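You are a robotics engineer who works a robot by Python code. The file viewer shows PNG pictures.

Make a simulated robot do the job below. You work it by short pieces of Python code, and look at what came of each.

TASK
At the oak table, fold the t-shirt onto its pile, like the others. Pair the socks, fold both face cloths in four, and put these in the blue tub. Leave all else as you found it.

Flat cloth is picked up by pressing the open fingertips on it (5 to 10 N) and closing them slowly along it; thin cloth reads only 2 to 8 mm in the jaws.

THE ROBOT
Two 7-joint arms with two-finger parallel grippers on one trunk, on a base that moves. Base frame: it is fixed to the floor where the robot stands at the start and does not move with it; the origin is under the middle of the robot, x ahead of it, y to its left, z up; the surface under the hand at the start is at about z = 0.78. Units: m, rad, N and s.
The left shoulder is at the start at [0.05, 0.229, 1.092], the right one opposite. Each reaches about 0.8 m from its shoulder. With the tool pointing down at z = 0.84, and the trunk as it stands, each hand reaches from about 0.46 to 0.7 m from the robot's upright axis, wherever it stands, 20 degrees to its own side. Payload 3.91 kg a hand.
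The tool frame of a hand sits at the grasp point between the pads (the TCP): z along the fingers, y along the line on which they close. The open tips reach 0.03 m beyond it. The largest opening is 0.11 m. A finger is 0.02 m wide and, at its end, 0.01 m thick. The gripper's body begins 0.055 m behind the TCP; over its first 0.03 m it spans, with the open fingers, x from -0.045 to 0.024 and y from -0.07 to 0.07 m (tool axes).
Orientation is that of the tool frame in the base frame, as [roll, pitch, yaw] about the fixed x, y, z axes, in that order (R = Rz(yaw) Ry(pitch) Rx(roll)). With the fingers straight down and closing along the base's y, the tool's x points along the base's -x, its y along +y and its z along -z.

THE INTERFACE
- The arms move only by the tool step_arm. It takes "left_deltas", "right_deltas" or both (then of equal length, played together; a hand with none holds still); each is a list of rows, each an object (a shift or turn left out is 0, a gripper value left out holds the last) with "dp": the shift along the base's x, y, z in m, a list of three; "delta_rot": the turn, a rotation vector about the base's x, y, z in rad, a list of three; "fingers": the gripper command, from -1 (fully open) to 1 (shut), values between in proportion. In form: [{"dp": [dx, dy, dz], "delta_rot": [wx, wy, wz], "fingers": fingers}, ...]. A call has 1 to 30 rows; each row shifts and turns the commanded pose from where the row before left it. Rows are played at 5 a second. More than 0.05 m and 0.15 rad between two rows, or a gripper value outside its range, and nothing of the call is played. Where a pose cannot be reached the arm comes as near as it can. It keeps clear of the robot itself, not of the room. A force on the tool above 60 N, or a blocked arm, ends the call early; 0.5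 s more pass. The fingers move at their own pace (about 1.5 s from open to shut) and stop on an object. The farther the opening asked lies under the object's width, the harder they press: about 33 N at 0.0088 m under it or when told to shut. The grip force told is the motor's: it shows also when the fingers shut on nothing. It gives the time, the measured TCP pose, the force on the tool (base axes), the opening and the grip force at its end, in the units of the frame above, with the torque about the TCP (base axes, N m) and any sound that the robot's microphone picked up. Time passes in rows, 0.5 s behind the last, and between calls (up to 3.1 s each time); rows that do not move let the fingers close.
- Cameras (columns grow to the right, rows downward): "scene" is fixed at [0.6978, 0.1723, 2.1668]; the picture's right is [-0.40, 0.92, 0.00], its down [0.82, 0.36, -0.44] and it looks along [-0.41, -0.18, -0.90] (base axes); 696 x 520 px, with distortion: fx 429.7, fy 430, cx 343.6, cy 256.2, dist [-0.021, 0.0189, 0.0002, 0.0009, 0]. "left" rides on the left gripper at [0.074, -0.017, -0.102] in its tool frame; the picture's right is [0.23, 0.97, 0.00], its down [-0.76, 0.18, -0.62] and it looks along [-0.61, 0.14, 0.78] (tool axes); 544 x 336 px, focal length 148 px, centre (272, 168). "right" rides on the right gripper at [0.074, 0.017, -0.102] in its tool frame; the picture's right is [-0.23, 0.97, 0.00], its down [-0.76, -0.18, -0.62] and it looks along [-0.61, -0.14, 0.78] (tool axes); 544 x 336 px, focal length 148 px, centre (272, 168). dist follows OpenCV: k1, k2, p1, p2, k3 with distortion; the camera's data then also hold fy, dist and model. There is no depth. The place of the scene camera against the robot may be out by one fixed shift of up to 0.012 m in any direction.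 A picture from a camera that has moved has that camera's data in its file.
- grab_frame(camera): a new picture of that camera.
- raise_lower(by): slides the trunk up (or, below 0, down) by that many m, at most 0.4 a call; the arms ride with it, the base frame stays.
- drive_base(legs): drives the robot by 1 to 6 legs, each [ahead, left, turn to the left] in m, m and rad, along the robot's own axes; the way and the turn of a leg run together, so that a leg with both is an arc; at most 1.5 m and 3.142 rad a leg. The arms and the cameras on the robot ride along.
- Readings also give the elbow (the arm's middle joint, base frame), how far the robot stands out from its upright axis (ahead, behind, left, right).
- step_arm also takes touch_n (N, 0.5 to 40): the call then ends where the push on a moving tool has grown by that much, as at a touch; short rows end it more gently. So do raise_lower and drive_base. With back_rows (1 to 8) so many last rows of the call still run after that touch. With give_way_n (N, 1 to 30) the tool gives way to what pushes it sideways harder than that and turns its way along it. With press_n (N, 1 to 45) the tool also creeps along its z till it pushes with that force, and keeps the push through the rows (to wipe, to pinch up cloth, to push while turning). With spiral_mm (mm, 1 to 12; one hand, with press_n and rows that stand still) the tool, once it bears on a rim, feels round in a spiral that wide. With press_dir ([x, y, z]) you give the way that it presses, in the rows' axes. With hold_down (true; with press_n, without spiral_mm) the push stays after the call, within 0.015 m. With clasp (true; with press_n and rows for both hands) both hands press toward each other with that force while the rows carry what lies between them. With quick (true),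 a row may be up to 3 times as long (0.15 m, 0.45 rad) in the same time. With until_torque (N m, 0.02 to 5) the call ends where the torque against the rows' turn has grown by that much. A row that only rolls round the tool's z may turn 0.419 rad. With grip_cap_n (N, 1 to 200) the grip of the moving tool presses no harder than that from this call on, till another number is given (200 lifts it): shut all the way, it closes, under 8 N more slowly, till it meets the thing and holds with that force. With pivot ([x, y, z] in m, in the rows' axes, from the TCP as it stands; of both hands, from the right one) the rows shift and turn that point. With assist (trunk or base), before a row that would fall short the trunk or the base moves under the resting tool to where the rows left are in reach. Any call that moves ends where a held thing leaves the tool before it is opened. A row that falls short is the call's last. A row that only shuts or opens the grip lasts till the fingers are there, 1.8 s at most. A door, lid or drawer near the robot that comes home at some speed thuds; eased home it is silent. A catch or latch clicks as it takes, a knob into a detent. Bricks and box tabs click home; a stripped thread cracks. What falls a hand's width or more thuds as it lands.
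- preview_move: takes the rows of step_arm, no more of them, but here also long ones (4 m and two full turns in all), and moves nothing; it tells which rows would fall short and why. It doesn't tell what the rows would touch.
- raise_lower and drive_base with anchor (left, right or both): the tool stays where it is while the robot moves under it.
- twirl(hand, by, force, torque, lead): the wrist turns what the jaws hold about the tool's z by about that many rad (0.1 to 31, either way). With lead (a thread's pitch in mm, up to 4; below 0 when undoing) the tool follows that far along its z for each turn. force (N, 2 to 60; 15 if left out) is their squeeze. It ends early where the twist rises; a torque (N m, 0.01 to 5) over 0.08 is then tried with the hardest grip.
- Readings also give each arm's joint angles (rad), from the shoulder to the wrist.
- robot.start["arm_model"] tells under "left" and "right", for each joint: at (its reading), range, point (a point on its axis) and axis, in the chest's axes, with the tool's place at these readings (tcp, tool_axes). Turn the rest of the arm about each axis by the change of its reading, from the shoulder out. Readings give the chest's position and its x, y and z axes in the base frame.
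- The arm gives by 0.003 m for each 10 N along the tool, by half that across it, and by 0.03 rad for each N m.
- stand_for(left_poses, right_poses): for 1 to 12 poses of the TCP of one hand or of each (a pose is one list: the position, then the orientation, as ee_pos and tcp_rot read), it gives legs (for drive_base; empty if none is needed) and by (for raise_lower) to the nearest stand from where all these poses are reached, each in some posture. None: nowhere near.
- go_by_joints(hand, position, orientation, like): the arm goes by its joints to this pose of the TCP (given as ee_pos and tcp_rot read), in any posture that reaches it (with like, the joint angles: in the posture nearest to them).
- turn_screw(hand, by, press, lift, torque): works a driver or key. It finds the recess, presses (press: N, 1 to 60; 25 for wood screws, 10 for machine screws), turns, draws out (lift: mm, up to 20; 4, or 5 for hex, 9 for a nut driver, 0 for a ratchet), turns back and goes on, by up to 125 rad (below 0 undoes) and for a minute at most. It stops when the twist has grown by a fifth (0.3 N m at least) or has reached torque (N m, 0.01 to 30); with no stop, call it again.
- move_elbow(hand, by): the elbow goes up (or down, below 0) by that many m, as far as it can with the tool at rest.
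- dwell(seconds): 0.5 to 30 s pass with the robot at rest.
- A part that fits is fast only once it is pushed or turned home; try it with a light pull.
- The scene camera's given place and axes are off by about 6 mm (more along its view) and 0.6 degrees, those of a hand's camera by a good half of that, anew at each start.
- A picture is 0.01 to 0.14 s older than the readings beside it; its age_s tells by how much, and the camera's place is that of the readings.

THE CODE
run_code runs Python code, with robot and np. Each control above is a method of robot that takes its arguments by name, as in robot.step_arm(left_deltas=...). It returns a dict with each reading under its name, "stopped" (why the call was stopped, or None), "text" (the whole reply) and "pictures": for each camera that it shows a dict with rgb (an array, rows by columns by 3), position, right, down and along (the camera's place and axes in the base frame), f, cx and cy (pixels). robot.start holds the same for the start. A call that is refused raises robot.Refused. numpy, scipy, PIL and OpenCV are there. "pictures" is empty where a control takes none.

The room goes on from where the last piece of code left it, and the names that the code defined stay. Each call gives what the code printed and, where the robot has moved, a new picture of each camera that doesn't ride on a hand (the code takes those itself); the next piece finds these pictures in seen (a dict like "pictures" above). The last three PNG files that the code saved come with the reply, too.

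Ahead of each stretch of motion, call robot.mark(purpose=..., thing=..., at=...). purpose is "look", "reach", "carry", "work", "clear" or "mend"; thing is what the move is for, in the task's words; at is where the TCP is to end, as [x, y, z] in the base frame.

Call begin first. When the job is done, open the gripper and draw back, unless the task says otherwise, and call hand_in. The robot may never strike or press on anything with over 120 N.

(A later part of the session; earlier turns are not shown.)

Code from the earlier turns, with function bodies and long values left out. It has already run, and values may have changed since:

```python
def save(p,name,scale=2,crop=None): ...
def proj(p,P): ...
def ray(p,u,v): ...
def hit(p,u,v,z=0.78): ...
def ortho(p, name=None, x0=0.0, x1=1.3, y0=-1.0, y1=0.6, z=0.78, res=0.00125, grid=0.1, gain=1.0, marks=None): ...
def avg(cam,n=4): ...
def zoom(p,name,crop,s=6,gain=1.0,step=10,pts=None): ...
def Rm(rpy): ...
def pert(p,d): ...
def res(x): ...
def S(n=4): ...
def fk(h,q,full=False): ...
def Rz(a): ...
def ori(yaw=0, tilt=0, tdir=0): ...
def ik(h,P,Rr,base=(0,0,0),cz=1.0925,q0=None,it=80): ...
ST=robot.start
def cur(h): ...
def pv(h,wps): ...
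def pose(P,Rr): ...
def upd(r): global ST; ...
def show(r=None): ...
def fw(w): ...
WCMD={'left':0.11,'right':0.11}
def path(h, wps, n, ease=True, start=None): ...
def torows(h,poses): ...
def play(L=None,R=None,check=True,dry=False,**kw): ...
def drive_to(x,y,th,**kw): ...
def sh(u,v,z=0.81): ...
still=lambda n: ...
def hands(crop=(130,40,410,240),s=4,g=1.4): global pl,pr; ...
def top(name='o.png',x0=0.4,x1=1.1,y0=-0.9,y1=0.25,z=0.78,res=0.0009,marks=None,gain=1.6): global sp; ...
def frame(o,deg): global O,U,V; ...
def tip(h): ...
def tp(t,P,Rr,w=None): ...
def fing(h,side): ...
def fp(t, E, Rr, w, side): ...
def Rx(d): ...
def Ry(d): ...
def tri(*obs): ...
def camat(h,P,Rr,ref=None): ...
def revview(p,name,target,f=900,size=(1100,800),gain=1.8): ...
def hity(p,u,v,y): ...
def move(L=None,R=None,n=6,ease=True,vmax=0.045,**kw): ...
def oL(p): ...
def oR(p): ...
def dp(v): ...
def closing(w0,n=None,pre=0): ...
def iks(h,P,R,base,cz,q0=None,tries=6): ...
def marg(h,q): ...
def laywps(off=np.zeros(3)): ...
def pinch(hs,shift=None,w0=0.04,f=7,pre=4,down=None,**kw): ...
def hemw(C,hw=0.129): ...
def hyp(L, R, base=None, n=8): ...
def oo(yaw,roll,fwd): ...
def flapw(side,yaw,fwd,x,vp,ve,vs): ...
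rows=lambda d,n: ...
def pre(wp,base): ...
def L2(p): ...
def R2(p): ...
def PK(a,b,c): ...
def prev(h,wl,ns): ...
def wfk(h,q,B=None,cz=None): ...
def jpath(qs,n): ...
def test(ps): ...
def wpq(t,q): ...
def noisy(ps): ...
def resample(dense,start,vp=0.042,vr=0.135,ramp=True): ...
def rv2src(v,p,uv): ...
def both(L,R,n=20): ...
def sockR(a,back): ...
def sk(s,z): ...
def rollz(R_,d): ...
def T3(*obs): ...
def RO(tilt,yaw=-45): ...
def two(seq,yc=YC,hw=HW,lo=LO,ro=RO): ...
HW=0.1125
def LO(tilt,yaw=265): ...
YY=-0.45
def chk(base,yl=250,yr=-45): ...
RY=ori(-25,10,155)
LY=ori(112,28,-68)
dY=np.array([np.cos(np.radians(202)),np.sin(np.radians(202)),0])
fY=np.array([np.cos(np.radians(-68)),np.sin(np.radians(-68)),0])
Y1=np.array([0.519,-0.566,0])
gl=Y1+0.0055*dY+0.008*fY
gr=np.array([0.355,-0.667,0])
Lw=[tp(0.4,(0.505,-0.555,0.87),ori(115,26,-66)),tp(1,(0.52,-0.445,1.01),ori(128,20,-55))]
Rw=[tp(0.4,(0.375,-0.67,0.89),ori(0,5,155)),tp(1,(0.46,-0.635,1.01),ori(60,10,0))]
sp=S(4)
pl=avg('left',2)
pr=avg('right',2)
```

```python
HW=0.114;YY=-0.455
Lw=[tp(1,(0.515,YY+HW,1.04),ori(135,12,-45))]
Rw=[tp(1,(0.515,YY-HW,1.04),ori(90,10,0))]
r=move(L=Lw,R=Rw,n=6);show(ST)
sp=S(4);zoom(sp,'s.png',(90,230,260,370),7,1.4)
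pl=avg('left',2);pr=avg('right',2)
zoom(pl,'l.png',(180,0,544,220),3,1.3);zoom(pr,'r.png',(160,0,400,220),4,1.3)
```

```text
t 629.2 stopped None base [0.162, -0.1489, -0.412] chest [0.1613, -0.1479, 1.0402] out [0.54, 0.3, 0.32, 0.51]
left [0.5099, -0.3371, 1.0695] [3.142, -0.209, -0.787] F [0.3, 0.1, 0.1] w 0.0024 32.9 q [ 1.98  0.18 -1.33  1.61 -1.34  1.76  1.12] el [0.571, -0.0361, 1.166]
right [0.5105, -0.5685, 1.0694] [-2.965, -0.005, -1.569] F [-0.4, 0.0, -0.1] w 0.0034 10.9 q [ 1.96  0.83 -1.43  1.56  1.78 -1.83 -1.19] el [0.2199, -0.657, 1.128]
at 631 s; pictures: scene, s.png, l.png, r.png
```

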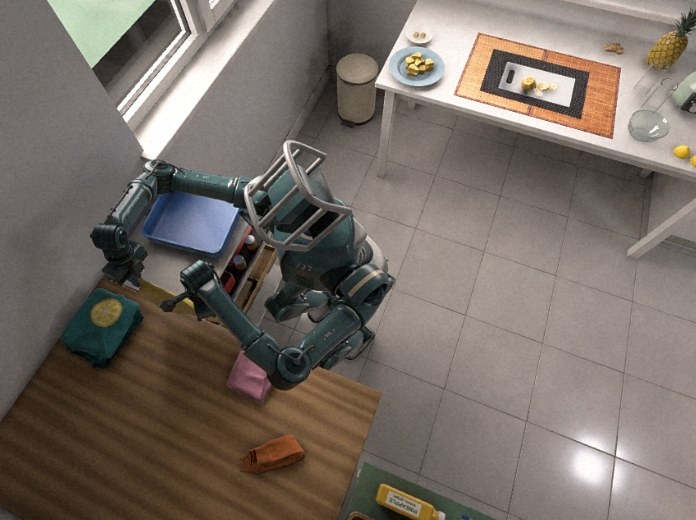

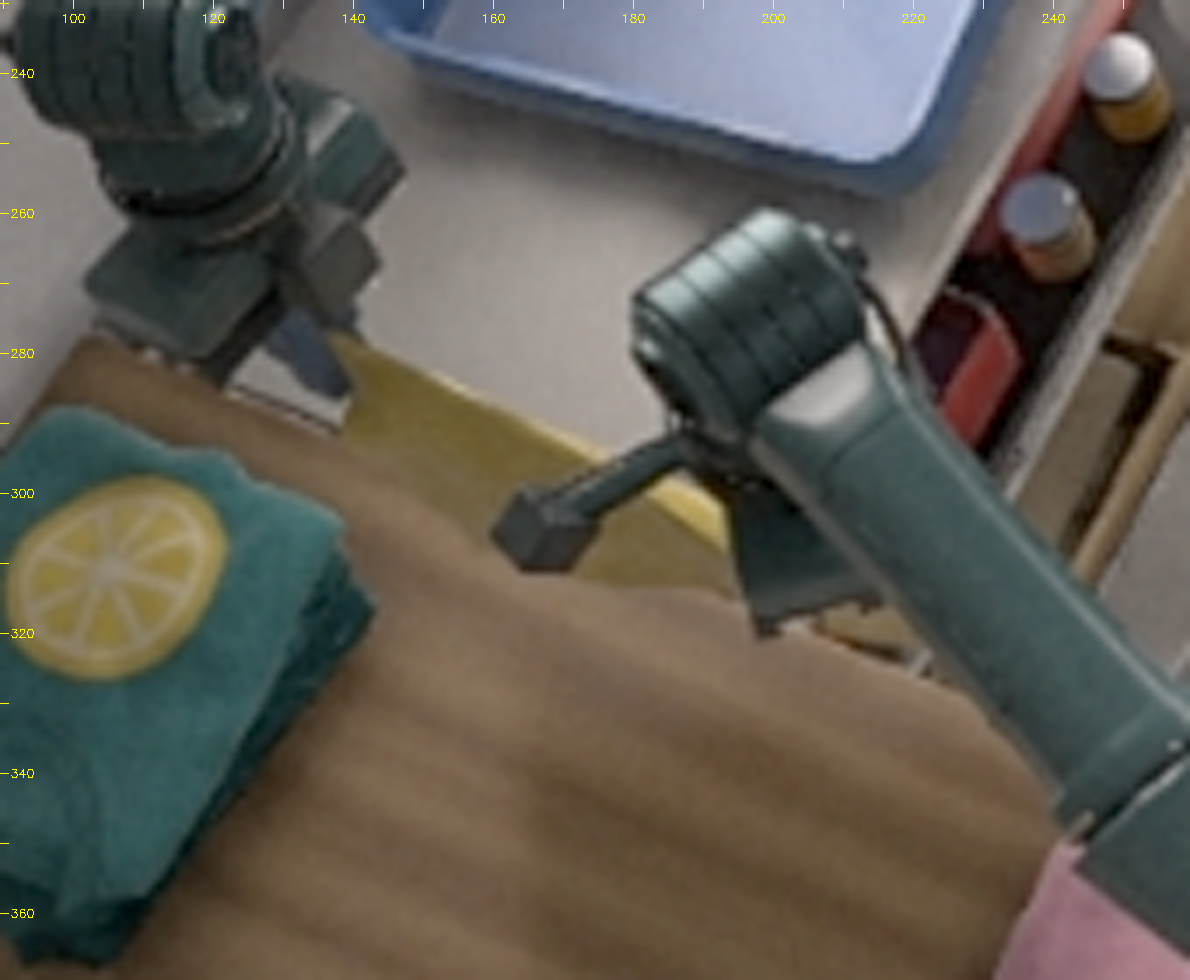

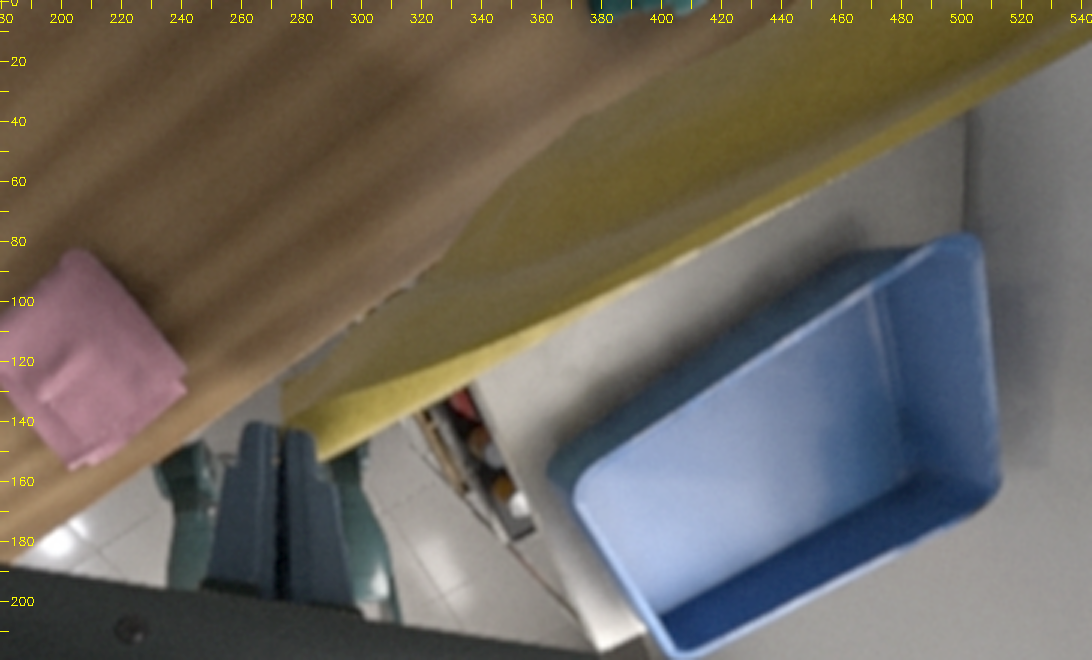

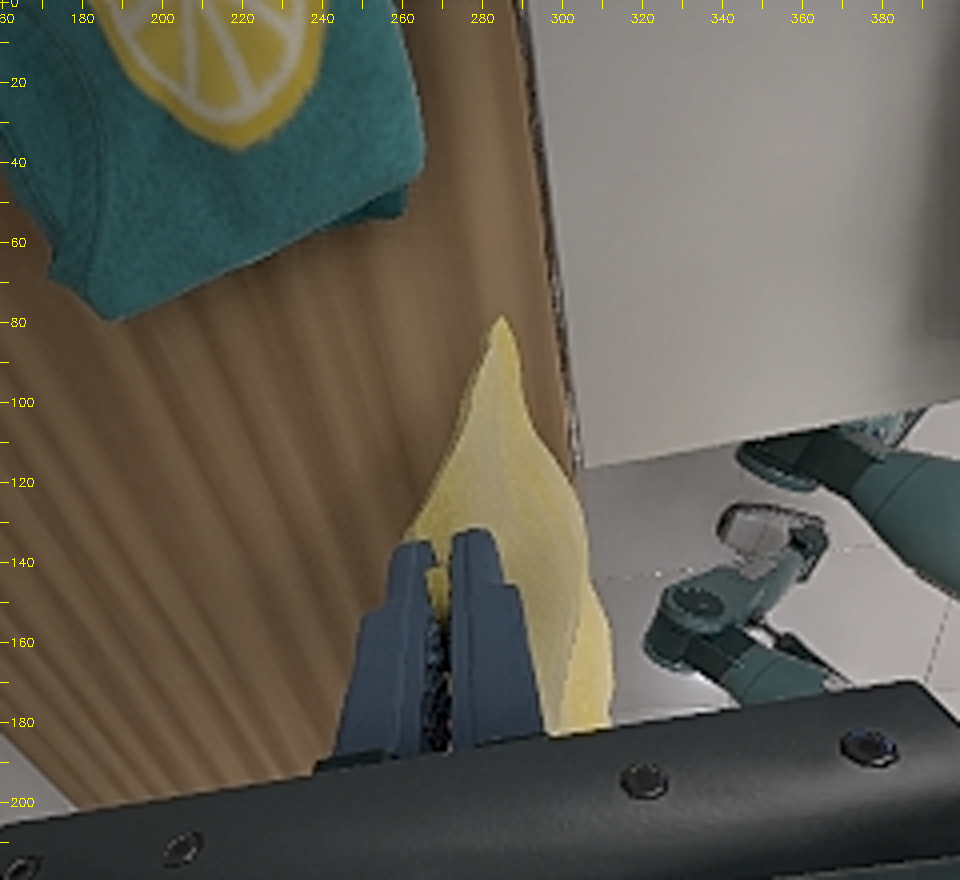

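```python
robot.mark(purpose='work',thing='yellow face cloth',at=[0.765,YY,0.87])
seq=[(0.2,0.53,1.003,12),(0.45,0.60,0.955,16),(0.72,0.69,0.89,23),(1,0.775,0.838,31)]
Lw=[tp(t,(x,YY+HW,z),ori(135,min(tl,20),-35+t*15)) for t,x,z,tl in seq];Rw=[tp(t,(x,YY-HW,z),ori(90,tl,0)) for t,x,z,tl in seq]
r=move(L=Lw,R=Rw,n=13);show(ST)
sp=S(4);ortho(sp,'o.png',x0=0.45,x1=0.85,y0=-0.68,y1=-0.25,z=0.785,res=0.0005,grid=0.05,gain=1.6)
pl=avg('left',2);pr=avg('right',2)
ortho(pl,'l.png',x0=0.45,x1=0.85,y0=-0.68,y1=-0.25,z=0.785,res=0.0005,grid=0.05,gain=1.4);ortho(pr,'r.png',x0=0.45,x1=0.85,y0=-0.68,y1=-0.25,z=0.785,res=0.0005,grid=0.05,gain=1.4)
```

```text
t 633.8 stopped None base [0.162, -0.1488, -0.412] chest [0.1611, -0.1479, 1.046] out [0.74, 0.3, 0.34, 0.37]
left [0.7663, -0.3373, 0.866] [-2.993, -0.312, -0.811] F [0.1, 0.5, 0.2] w 0.0024 32.6 q [ 1.6   0.22 -1.64  1.09 -1.79  1.32  0.52] el [0.5989, -0.034, 1.055]
right [0.7589, -0.5692, 0.8636] [-2.6, 0.007, -1.574] F [0.0, -0.3, 0.3] w 0.0034 10.8 q [ 1.51  0.32 -1.5   0.79  1.46 -1.03 -1.49] el [0.3601, -0.569, 1.029]
at 634 s; pictures: scene, o.png, l.png, r.png
```

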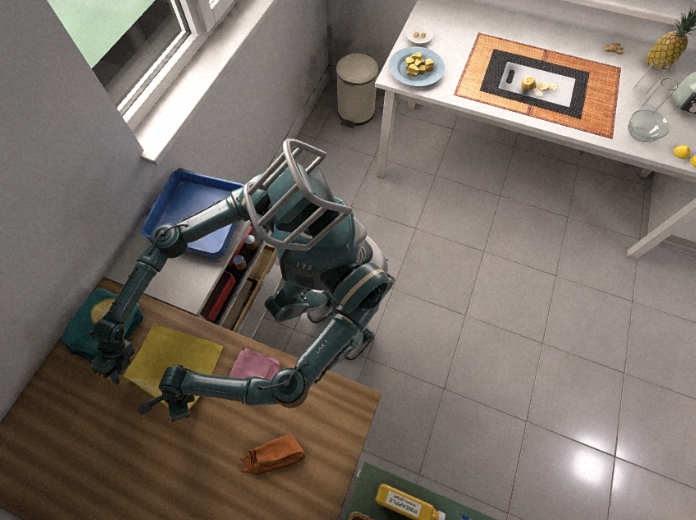

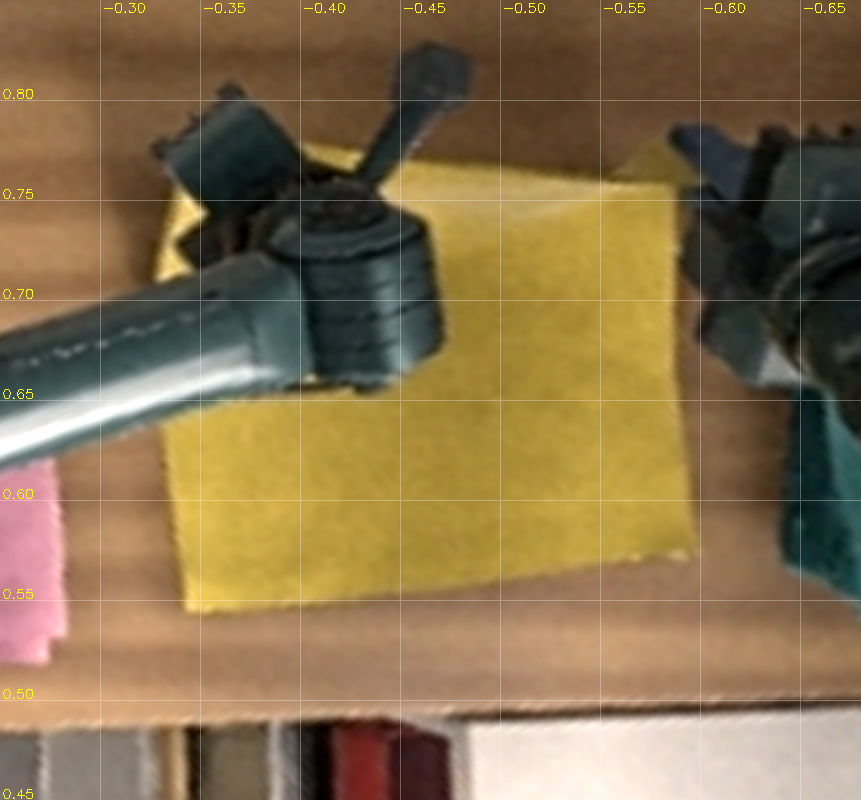

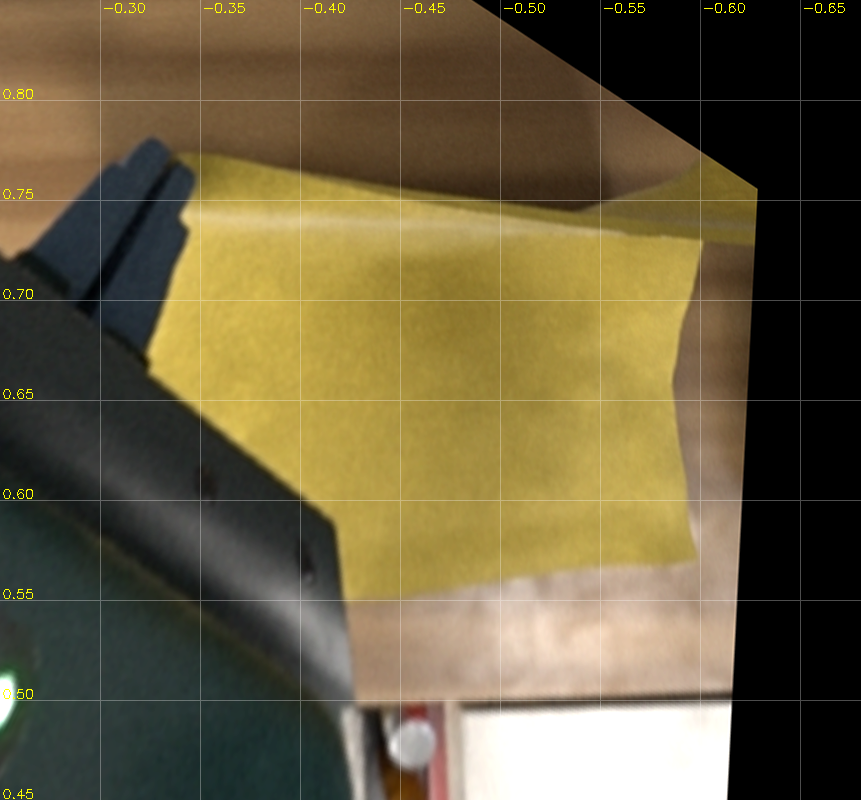

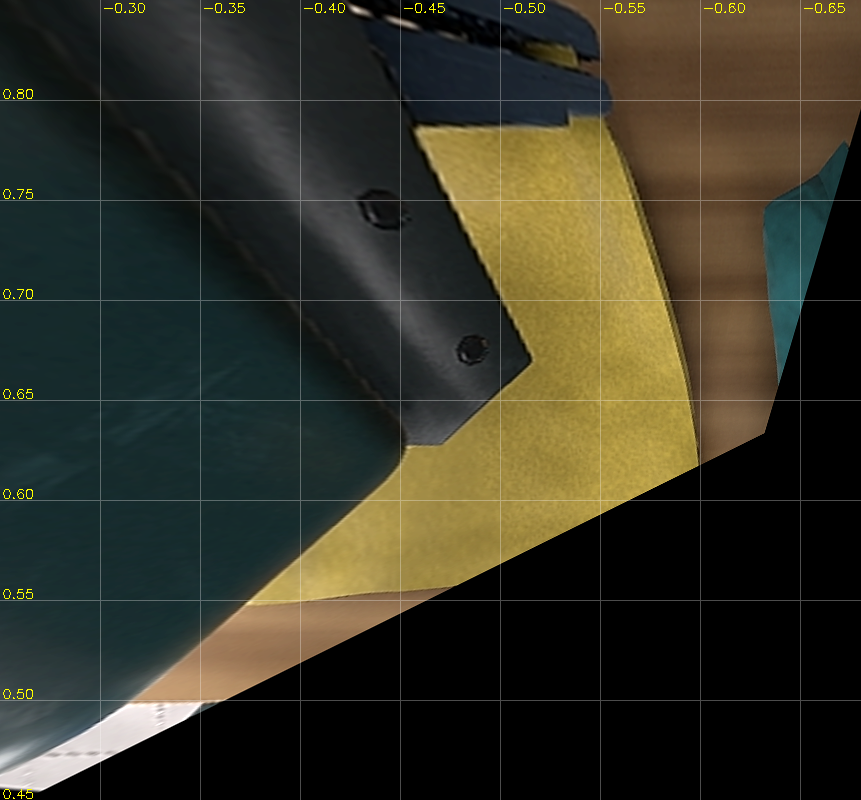

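```python
robot.mark(purpose='work',thing='yellow face cloth',at=[0.58,-0.47,0.825])
eL=np.array([0.570,-0.358,0.801]);eR=np.array([0.603,-0.585,0.801]);sL=tip('left');sR=tip('right')
def arc(s0,e,s,z): return [s0[0]+(e[0]-s0[0])*s,s0[1]+(e[1]-s0[1])*s,z]
Lw=[tp(0.25,arc(sL,eL,0.2,0.866),ori(118,20,-20)),tp(0.5,arc(sL,eL,0.54,0.87),ori(92,23,-18)),tp(0.75,arc(sL,eL,0.84,0.842),ori(68,27,-16)),tp(1,eL,ori(55,31,-15))]
Rw=[tp(0.25,arc(sR,eR,0.17,0.86),ori(91,28,1)),tp(0.5,arc(sR,eR,0.52,0.864),ori(93,27,3)),tp(0.75,arc(sR,eR,0.84,0.84),ori(95,30,5)),tp(1,eR,ori(96,32,6))]
r=move(L=Lw,R=Rw,n=13);show(ST)
sp=S(4);ortho(sp,'o.png',x0=0.48,x1=0.78,y0=-0.66,y1=-0.28,z=0.788,res=0.0004,grid=0.05,gain=1.6)
hands()
```

```text
t 637.7 stopped None base [0.162, -0.1488, -0.412] chest [0.1614, -0.148, 1.0467] out [0.59, 0.3, 0.3, 0.53]
left [0.5547, -0.3548, 0.827] [-2.625, 0.173, -2.136] F [1.1, -1.4, 0.7] w 0.0024 32.9 q [ 1.71  0.09 -1.88  1.81 -2.04  1.42  0.04] el [0.5849, -0.0709, 1.0831]
right [0.5873, -0.586, 0.8271] [-2.583, -0.005, -1.469] F [-0.3, 2.0, 0.1] w 0.0034 11.2 q [ 1.42  0.95 -1.55  1.69  1.31 -0.94 -1.28] el [0.1989, -0.6762, 1.017]
at 638 s; pictures: scene, o.png, l.png, r.png
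```

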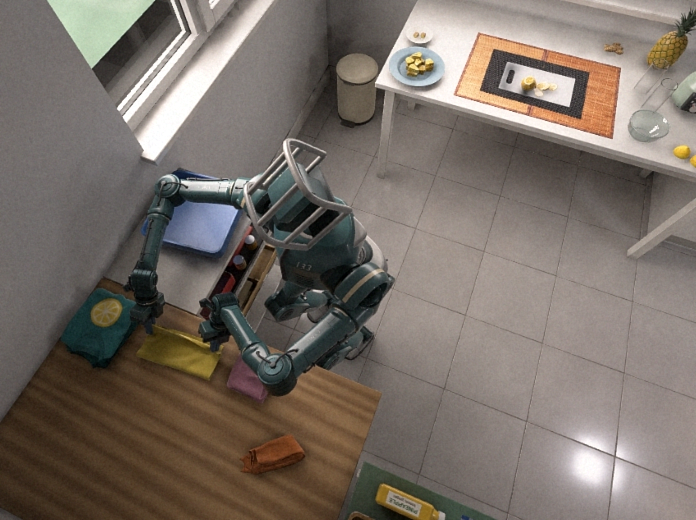

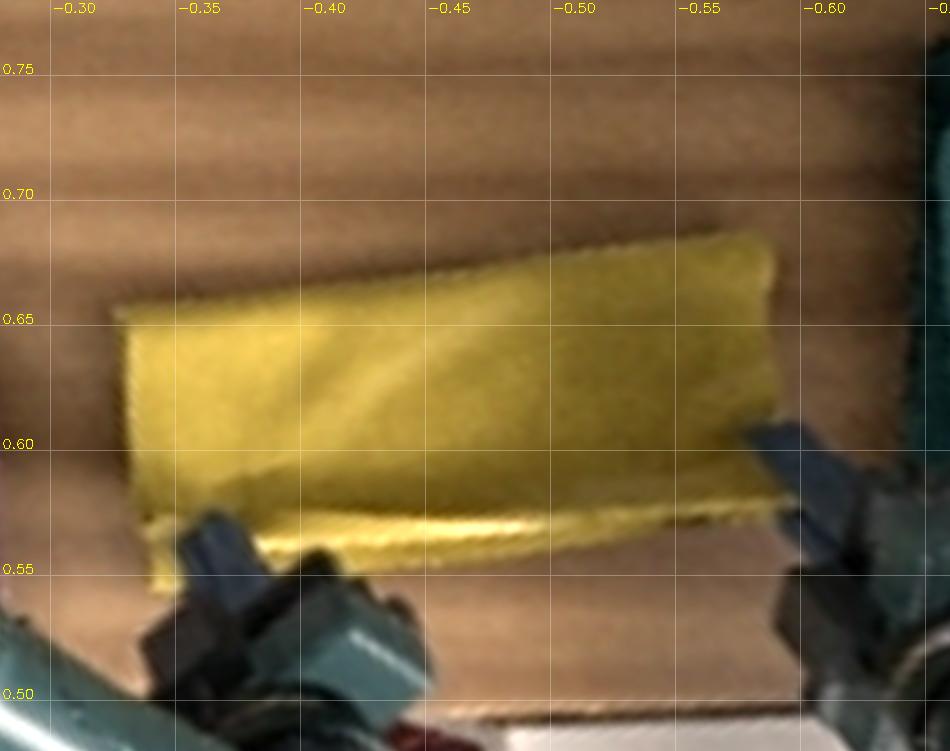

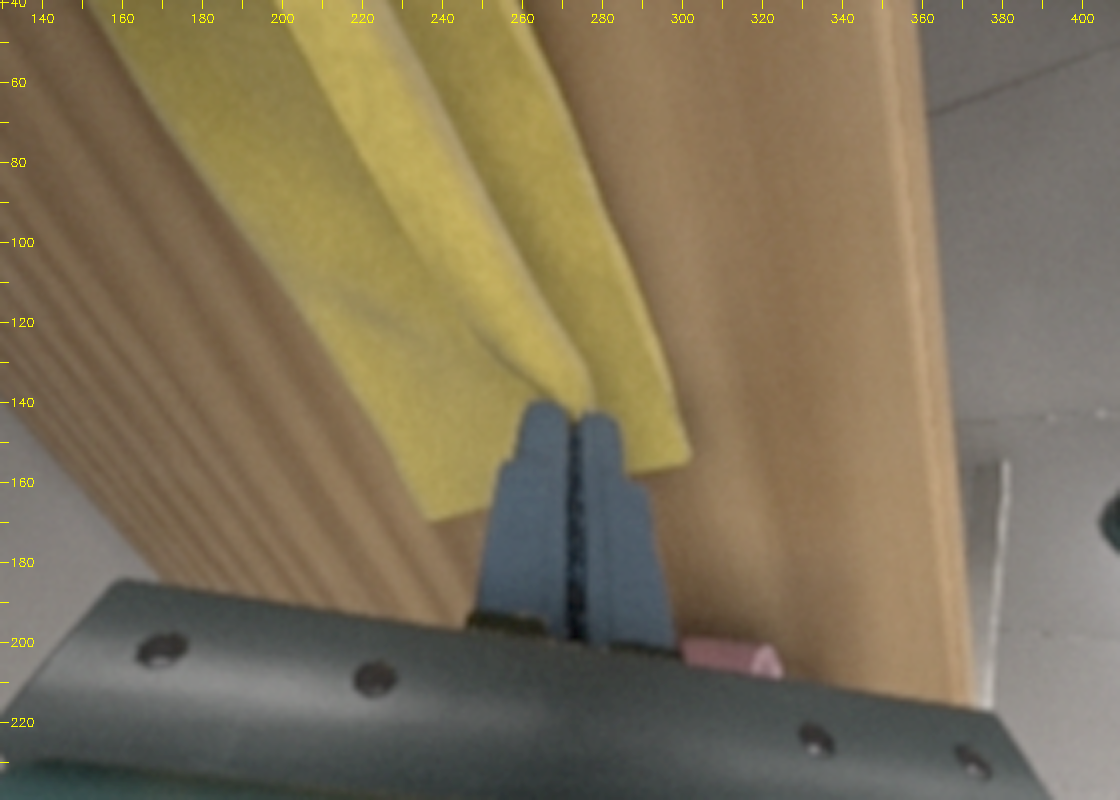

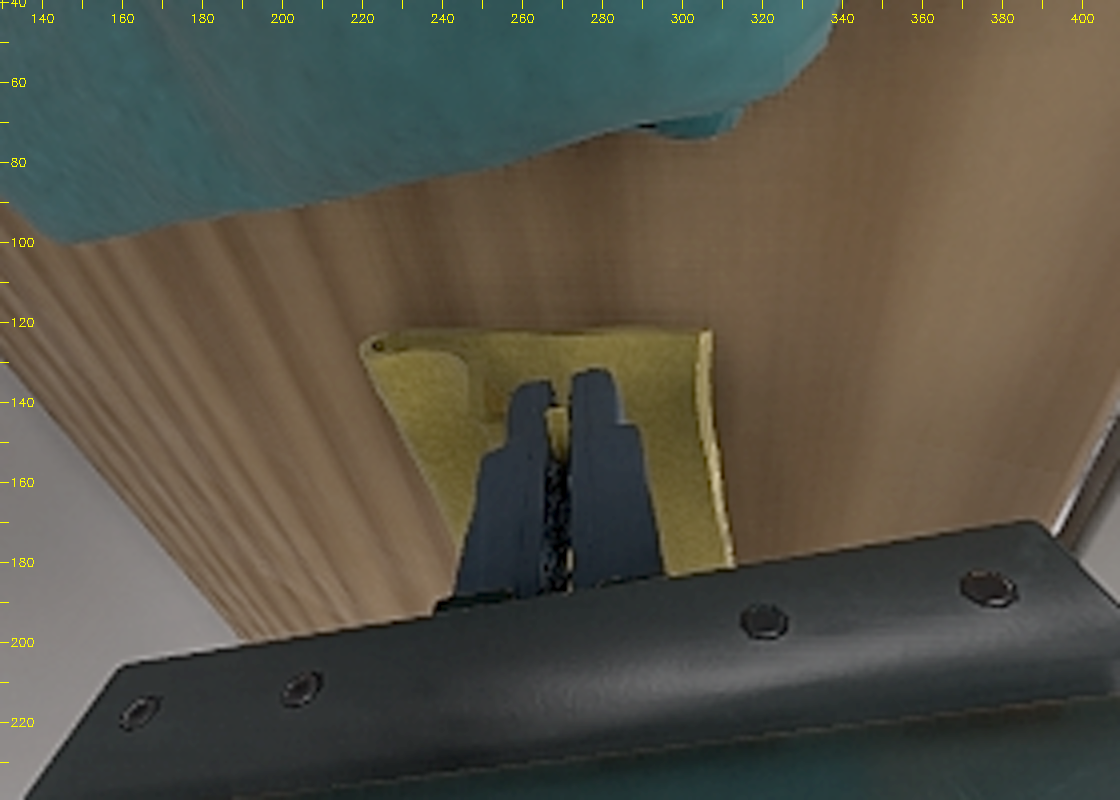

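```python
robot.mark(purpose='clear',thing='yellow face cloth',at=[0.628,-0.585,0.855])
Fp=[1,0,0];Fl=[0.8,-0.6,0]
fl=fing('left',Fl);fr=fing('right',Fp);Rl=cur('left')[1];Rr_=cur('right')[1]
Lw=[fp(0.25,fl+[0,0.002,0.007],Rl,0.024,Fl),fp(0.45,fl+[-0.016,0.008,0.028],ori(58,26,-15),0.028,Fl),tp(1,(0.66,-0.12,0.93),ori(110,10,-30),0.034)]
Rw=[fp(0.25,fr+[0,0,0.008],Rr_,0.024,Fp),fp(0.45,fr+[-0.018,0,0.03],ori(80,24,6),0.03,Fp),tp(0.75,(0.605,-0.583,0.845),ori(35,10,6),0.032),tp(1,(0.628,-0.586,0.83),ori(6),0.032)]
print(both(Lw,Rw,15))
r=move(L=Lw,R=Rw,n=15,ease=False);show(ST)
sp=S(4);ortho(sp,'o.png',x0=0.48,x1=0.78,y0=-0.66,y1=-0.28,z=0.788,res=0.0004,grid=0.05,gain=1.6)
pr=avg('right',3);ortho(pr,'r.png',x0=0.5,x1=0.72,y0=-0.65,y1=-0.3,z=0.787,res=0.0003,grid=0.02,gain=1.4)
```

```text
every row is in reach
t 642.1 stopped None base [0.162, -0.1489, -0.412] chest [0.1613, -0.1479, 1.0482] out [0.65, 0.3, 0.53, 0.41]
left [0.6555, -0.1167, 0.9593] [-3.03, -0.133, -1.229] F [0.2, 0.9, 0.1] w 0.0326 0.0 q [ 1.83  0.96 -1.56  1.96 -1.48  1.61  0.2 ] el [0.567, 0.1901, 1.0971]
right [0.6283, -0.5868, 0.8601] [-3.142, 0.005, -3.037] F [-0.1, -0.1, 0.4] w 0.0325 0.1 q [ 1.57  0.48 -1.56  1.02  1.57 -1.57  0.02] el [0.3269, -0.6061, 1.0479]
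at 642 s; pictures: scene, o.png, r.png
```

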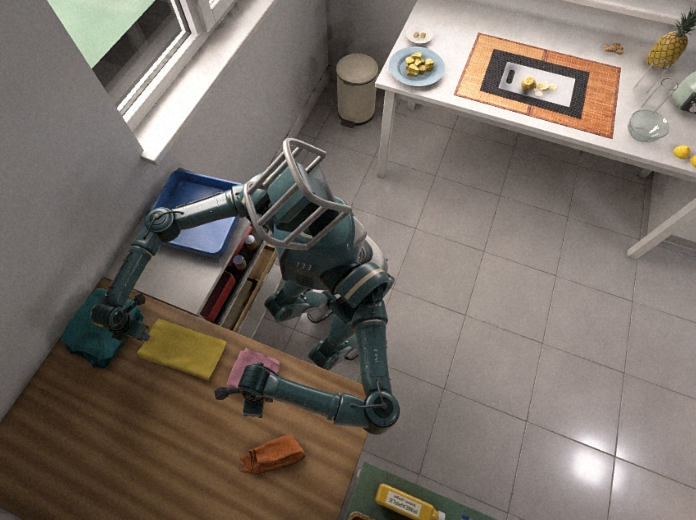

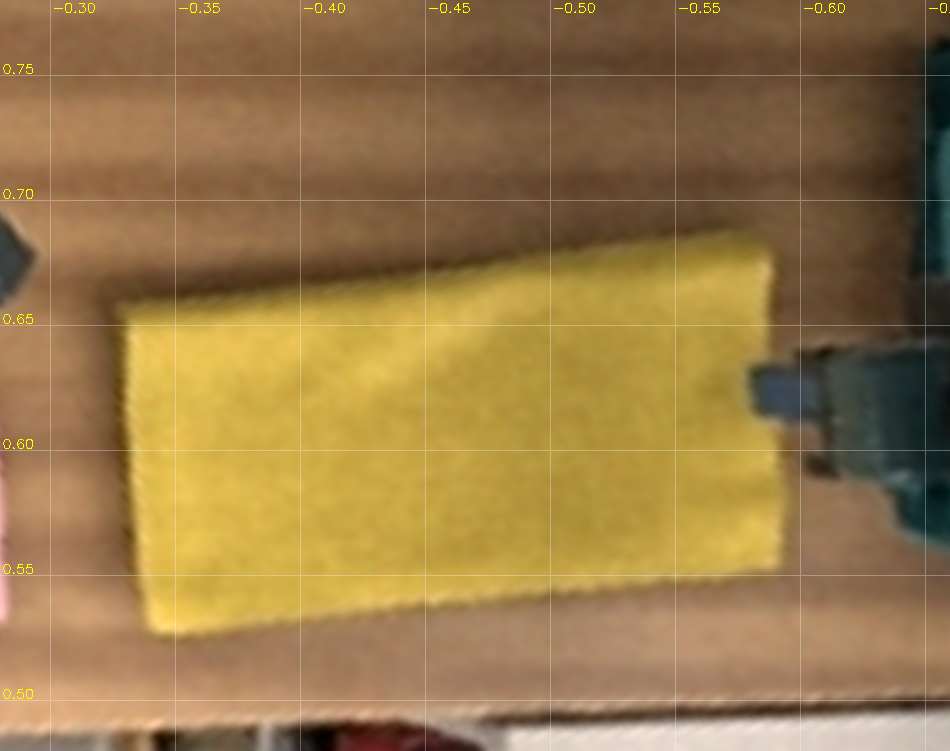

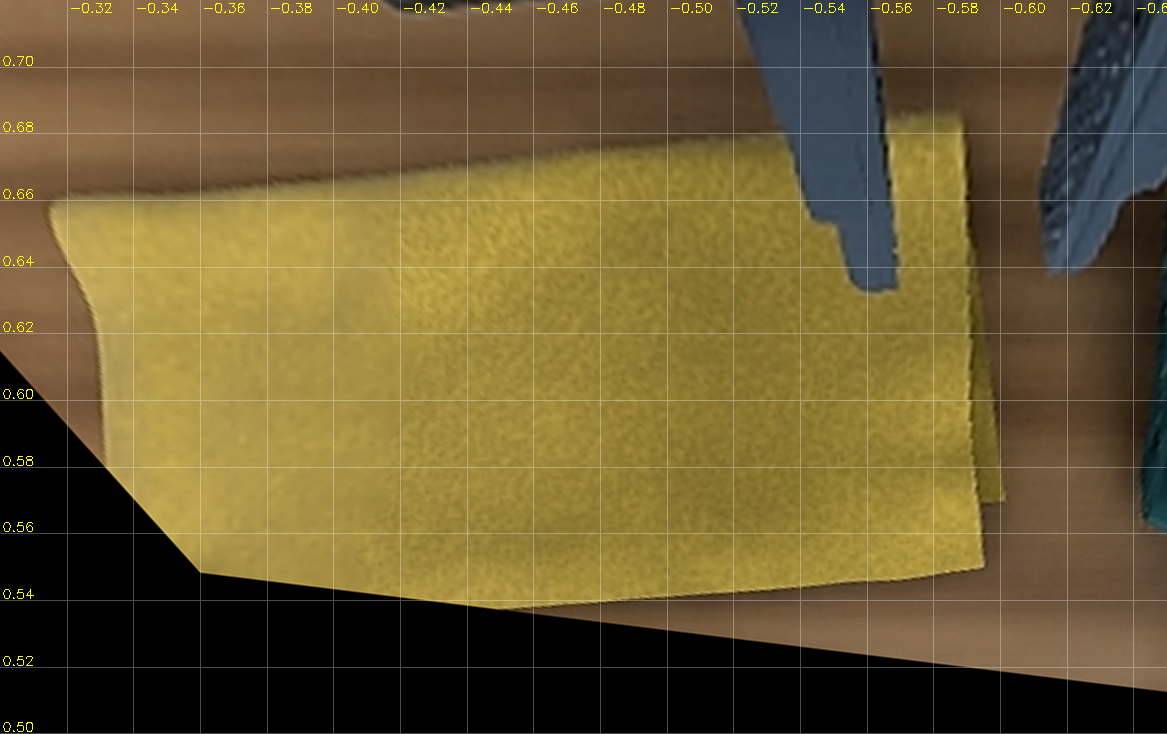

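```python
robot.mark(purpose='reach',thing='yellow face cloth',at=[0.622,-0.57,0.815])
ax=np.array([-0.105,0.994,0])
r=move(R=[tp(1,(0.624,-0.586,0.787),ori(6),0.032)],n=3)
r=pinch(['right'],shift=ax*0.014,w0=0.032,f=8,pre=4)
show(ST);t0=tip('right');print(t0)
robot.mark(purpose='work',thing='yellow face cloth',at=[0.597,-0.33,0.83])
def al(d,z): return [t0[0]+ax[0]*d,t0[1]+ax[1]*d,z]
r=move(R=[tp(0.45,al(0.016,0.83),ori(6,3,96)),tp(1,al(0.068,0.872),ori(6,0,96))],n=6);show(ST)
sp=S(4);zoom(sp,'s.png',(110,290,260,410),7,1.5)
pr=avg('right',3);zoom(pr,'r.png',(120,0,440,200),4,1.3)
```

```text
t 645.4 stopped None base [0.162, -0.1489, -0.412] chest [0.1609, -0.1477, 1.0482] out [0.64, 0.3, 0.53, 0.42]
left [0.6551, -0.1167, 0.9596] [-3.028, -0.133, -1.229] F [0.3, 0.9, 0.2] w 0.0326 0.0 q [ 1.83  0.96 -1.56  1.96 -1.48  1.61  0.2 ] el [0.5668, 0.1899, 1.097]
right [0.623, -0.5728, 0.8166] [-3.142, 0.005, -3.037] F [0.2, -2.2, 8.1] w 0.0031 31.4 q [ 1.49  0.49 -1.57  1.08  1.52 -1.5   0.08] el [0.3239, -0.607, 1.025]
[ 0.6231479  -0.57277219  0.78660038]
t 647.2 stopped None base [0.162, -0.1489, -0.412] chest [0.1612, -0.1479, 1.0439] out [0.61, 0.3, 0.53, 0.41]
left [0.6555, -0.1169, 0.9602] [-3.028, -0.133, -1.229] F [0.1, 0.9, 0.1] w 0.0326 0.0 q [ 1.83  0.96 -1.55  1.96 -1.48  1.62  0.2 ] el [0.567, 0.189, 1.0952]
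right [0.6151, -0.5039, 0.8983] [-3.141, -0.005, -3.032] F [-0.1, -0.3, 0.4] w 0.0027 30.2 q [ 1.64  0.45 -1.54  1.25  1.61 -1.66  0.28] el [0.3319, -0.5999, 1.064]
at 647 s; pictures: scene, s.png, r.png
```

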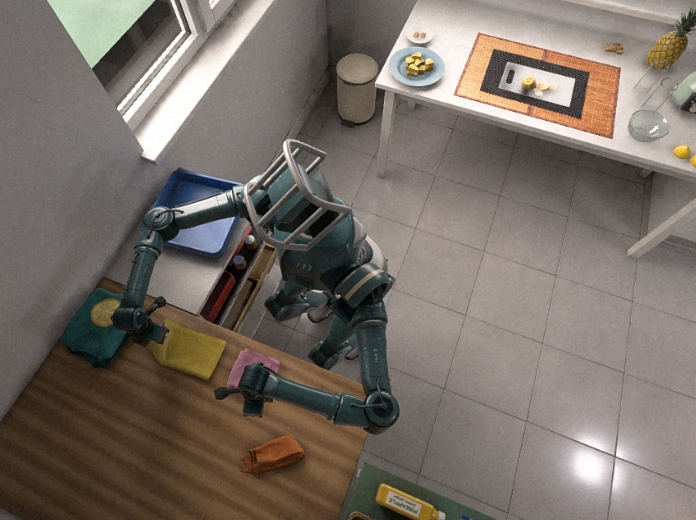

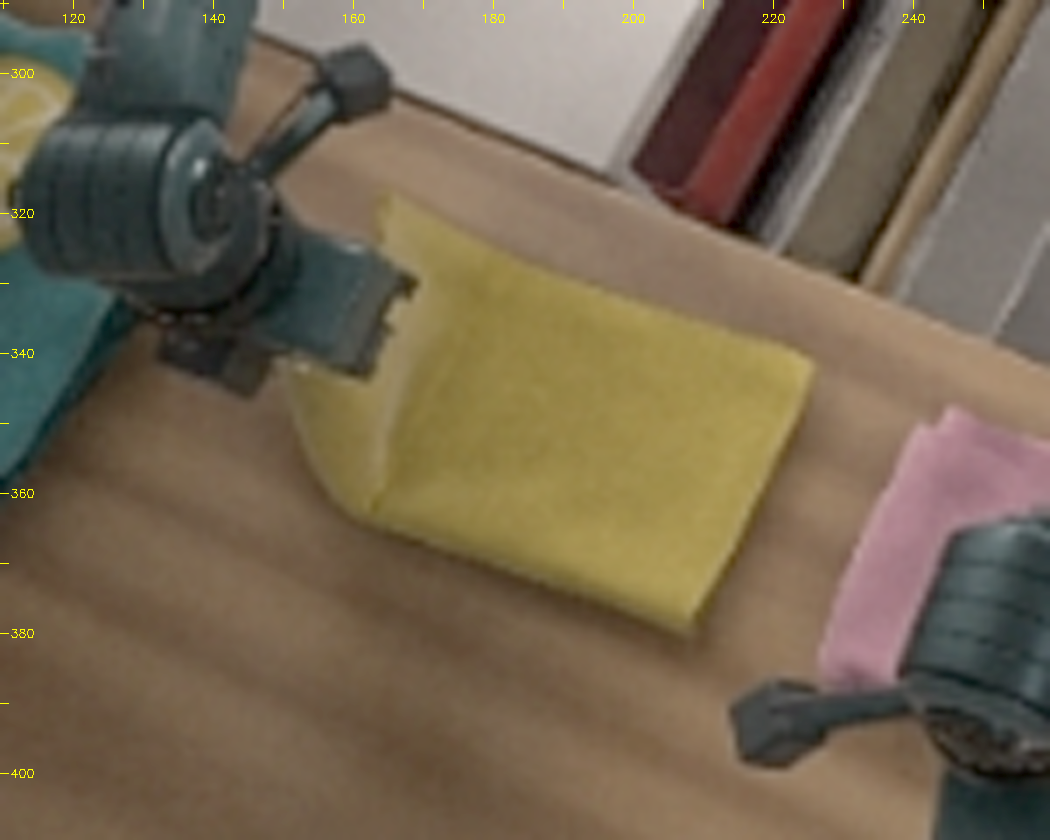

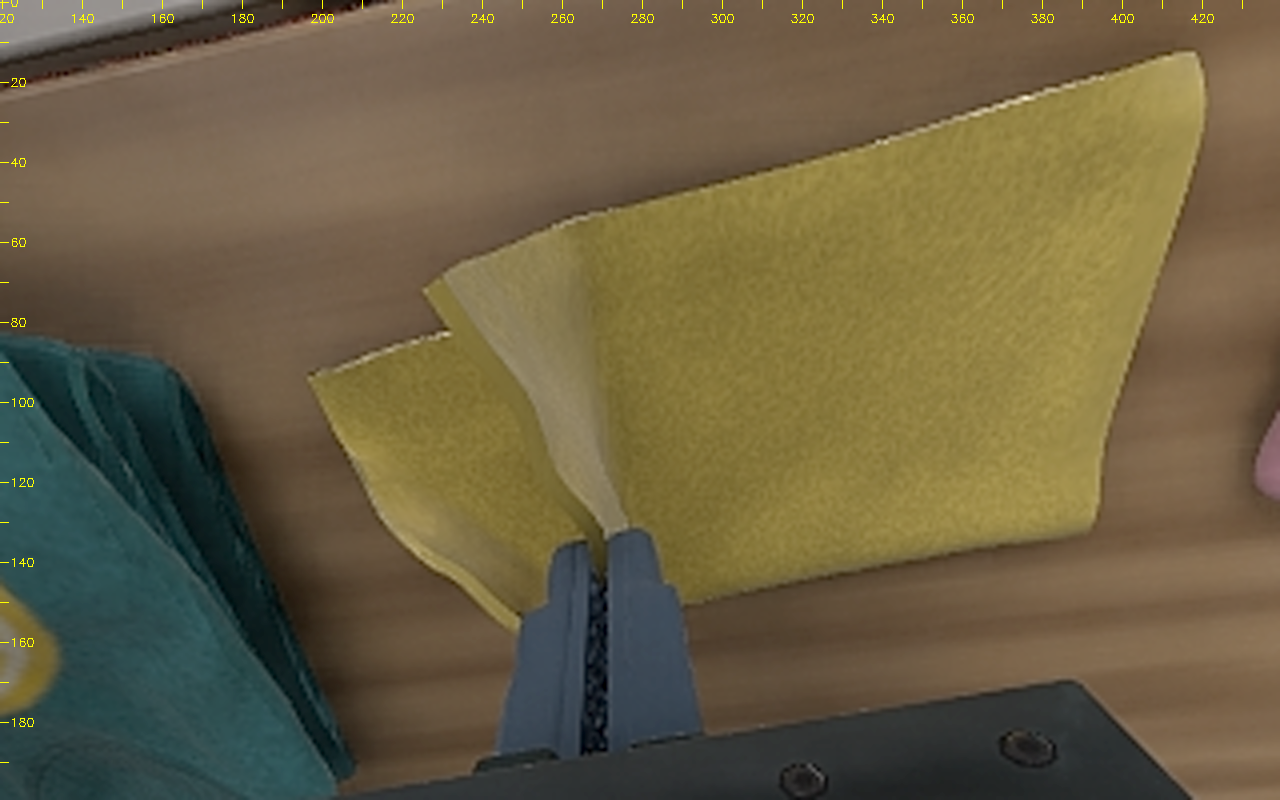

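```python
robot.mark(purpose='mend',thing='yellow face cloth',at=[0.625,-0.57,0.815])
RT=ori(6,9,96);Yp_=[0,1,0]
W=[tp(0.3,al(0.018,0.832),ori(6,3,96),0),tp(0.55,al(0.001,0.796)+np.array([0.003,0,0]),ori(6,6,96),0),fp(0.8,al(0.004,0.80)+np.array([0.003,0,0]),RT,0.03,Yp_),fp(1,al(0.007,0.793)+np.array([0.002,0,0]),RT,0.044,Yp_)]
r=move(R=W,n=12,ease=False);show(ST);print(fing('right',[0,-1,0]))
pr=avg('right',3);zoom(pr,'r.png',(170,40,400,200),5,1.3)
ortho(pr,'o.png',x0=0.52,x1=0.70,y0=-0.65,y1=-0.48,z=0.785,res=0.0002,grid=0.02,gain=1.4)
```

```text
t 650.1 stopped None base [0.162, -0.1489, -0.412] chest [0.1613, -0.1478, 1.044] out [0.67, 0.3, 0.53, 0.41]
left [0.6554, -0.1169, 0.9597] [-3.03, -0.133, -1.229] F [0.2, 0.8, 0.2] w 0.0326 0.1 q [ 1.83  0.96 -1.55  1.96 -1.48  1.62  0.2 ] el [0.567, 0.189, 1.0952]
right [0.6274, -0.5921, 0.8183] [2.983, 0.002, -3.039] F [-0.4, 0.0, 0.6] w 0.0444 0.1 q [ 1.47  0.46 -1.48  0.87  1.63 -1.56 -0.11] el [0.3311, -0.601, 1.016]
[ 0.62922572 -0.6091864   0.78517053]
at 650 s; pictures: scene, r.png, o.png
```

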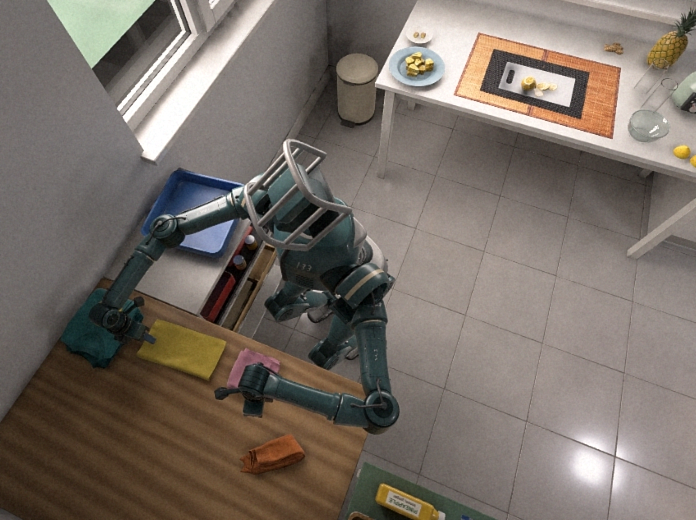

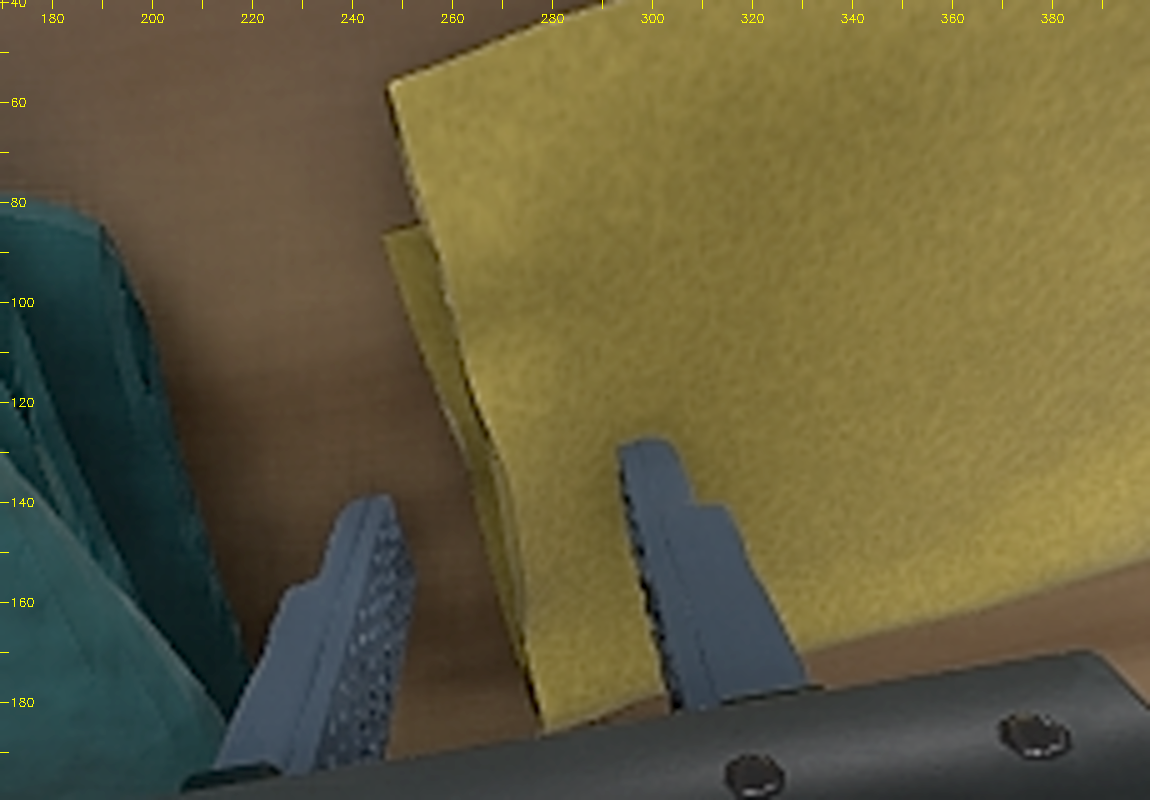

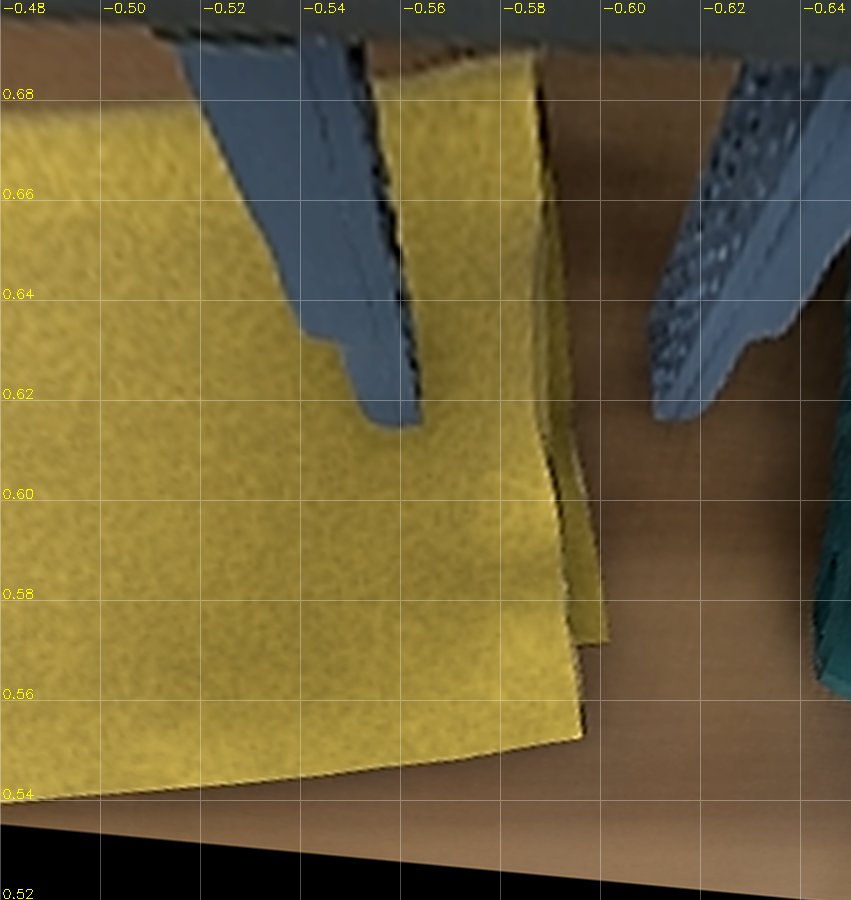

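```python
rw=closing(0.044,n=7,pre=3)
for row in rw[3:10]:
    row['dp']=[float(v) for v in ax*0.0175/7];row['delta_rot']=[float(v) for v in np.array([0.994,0.105,0])*np.radians(4)/7]
r=upd(robot.step_arm(right_deltas=rw,press_n=8,press_dir=[0,0,-1]));WCMD['right']=0
show(ST);t0=tip('right');print(t0)
pr=avg('right',2);zoom(pr,'r0.png',(170,40,400,200),5,1.3)
robot.mark(purpose='work',thing='yellow face cloth',at=[0.597,-0.33,0.83])
r=move(R=[tp(0.5,al(0.012,0.82),ori(6,8,96)),tp(1,al(0.04,0.852),ori(6,2,96))],n=4);show(ST)
pr=avg('right',3);zoom(pr,'r.png',(120,0,440,200),4,1.3)
```

```text
t 652.4 stopped None base [0.162, -0.1489, -0.412] chest [0.1608, -0.1476, 1.0441] out [0.66, 0.3, 0.53, 0.41]
left [0.655, -0.1168, 0.96] [-3.028, -0.133, -1.229] F [0.2, 0.9, 0.2] w 0.0326 0.1 q [ 1.83  0.96 -1.55  1.96 -1.48  1.62  0.2 ] el [0.567, 0.189, 1.0952]
right [0.626, -0.576, 0.814] [2.916, 0.003, -3.041] F [0.9, -2.3, 8.1] w 0.0078 9.9 q [ 1.44  0.46 -1.45  0.88  1.67 -1.56 -0.1 ] el [0.33, -0.6011, 1.0092]
[ 0.62541338 -0.56931459  0.78476028]
t 653.7 stopped None base [0.162, -0.1489, -0.412] chest [0.1613, -0.148, 1.044] out [0.62, 0.3, 0.53, 0.42]
left [0.6554, -0.1171, 0.9598] [-3.03, -0.133, -1.229] F [0.2, 0.8, 0.1] w 0.0326 0.0 q [ 1.83  0.96 -1.55  1.96 -1.48  1.62  0.2 ] el [0.567, 0.189, 1.0952]
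right [0.6208, -0.5298, 0.8772] [3.101, -0.002, -3.037] F [-0.1, -0.3, 0.2] w 0.0075 8.6 q [ 1.56  0.47 -1.47  1.17  1.57 -1.65  0.19] el [0.33, -0.604, 1.0431]
at 654 s; pictures: scene, r0.png, r.png
```

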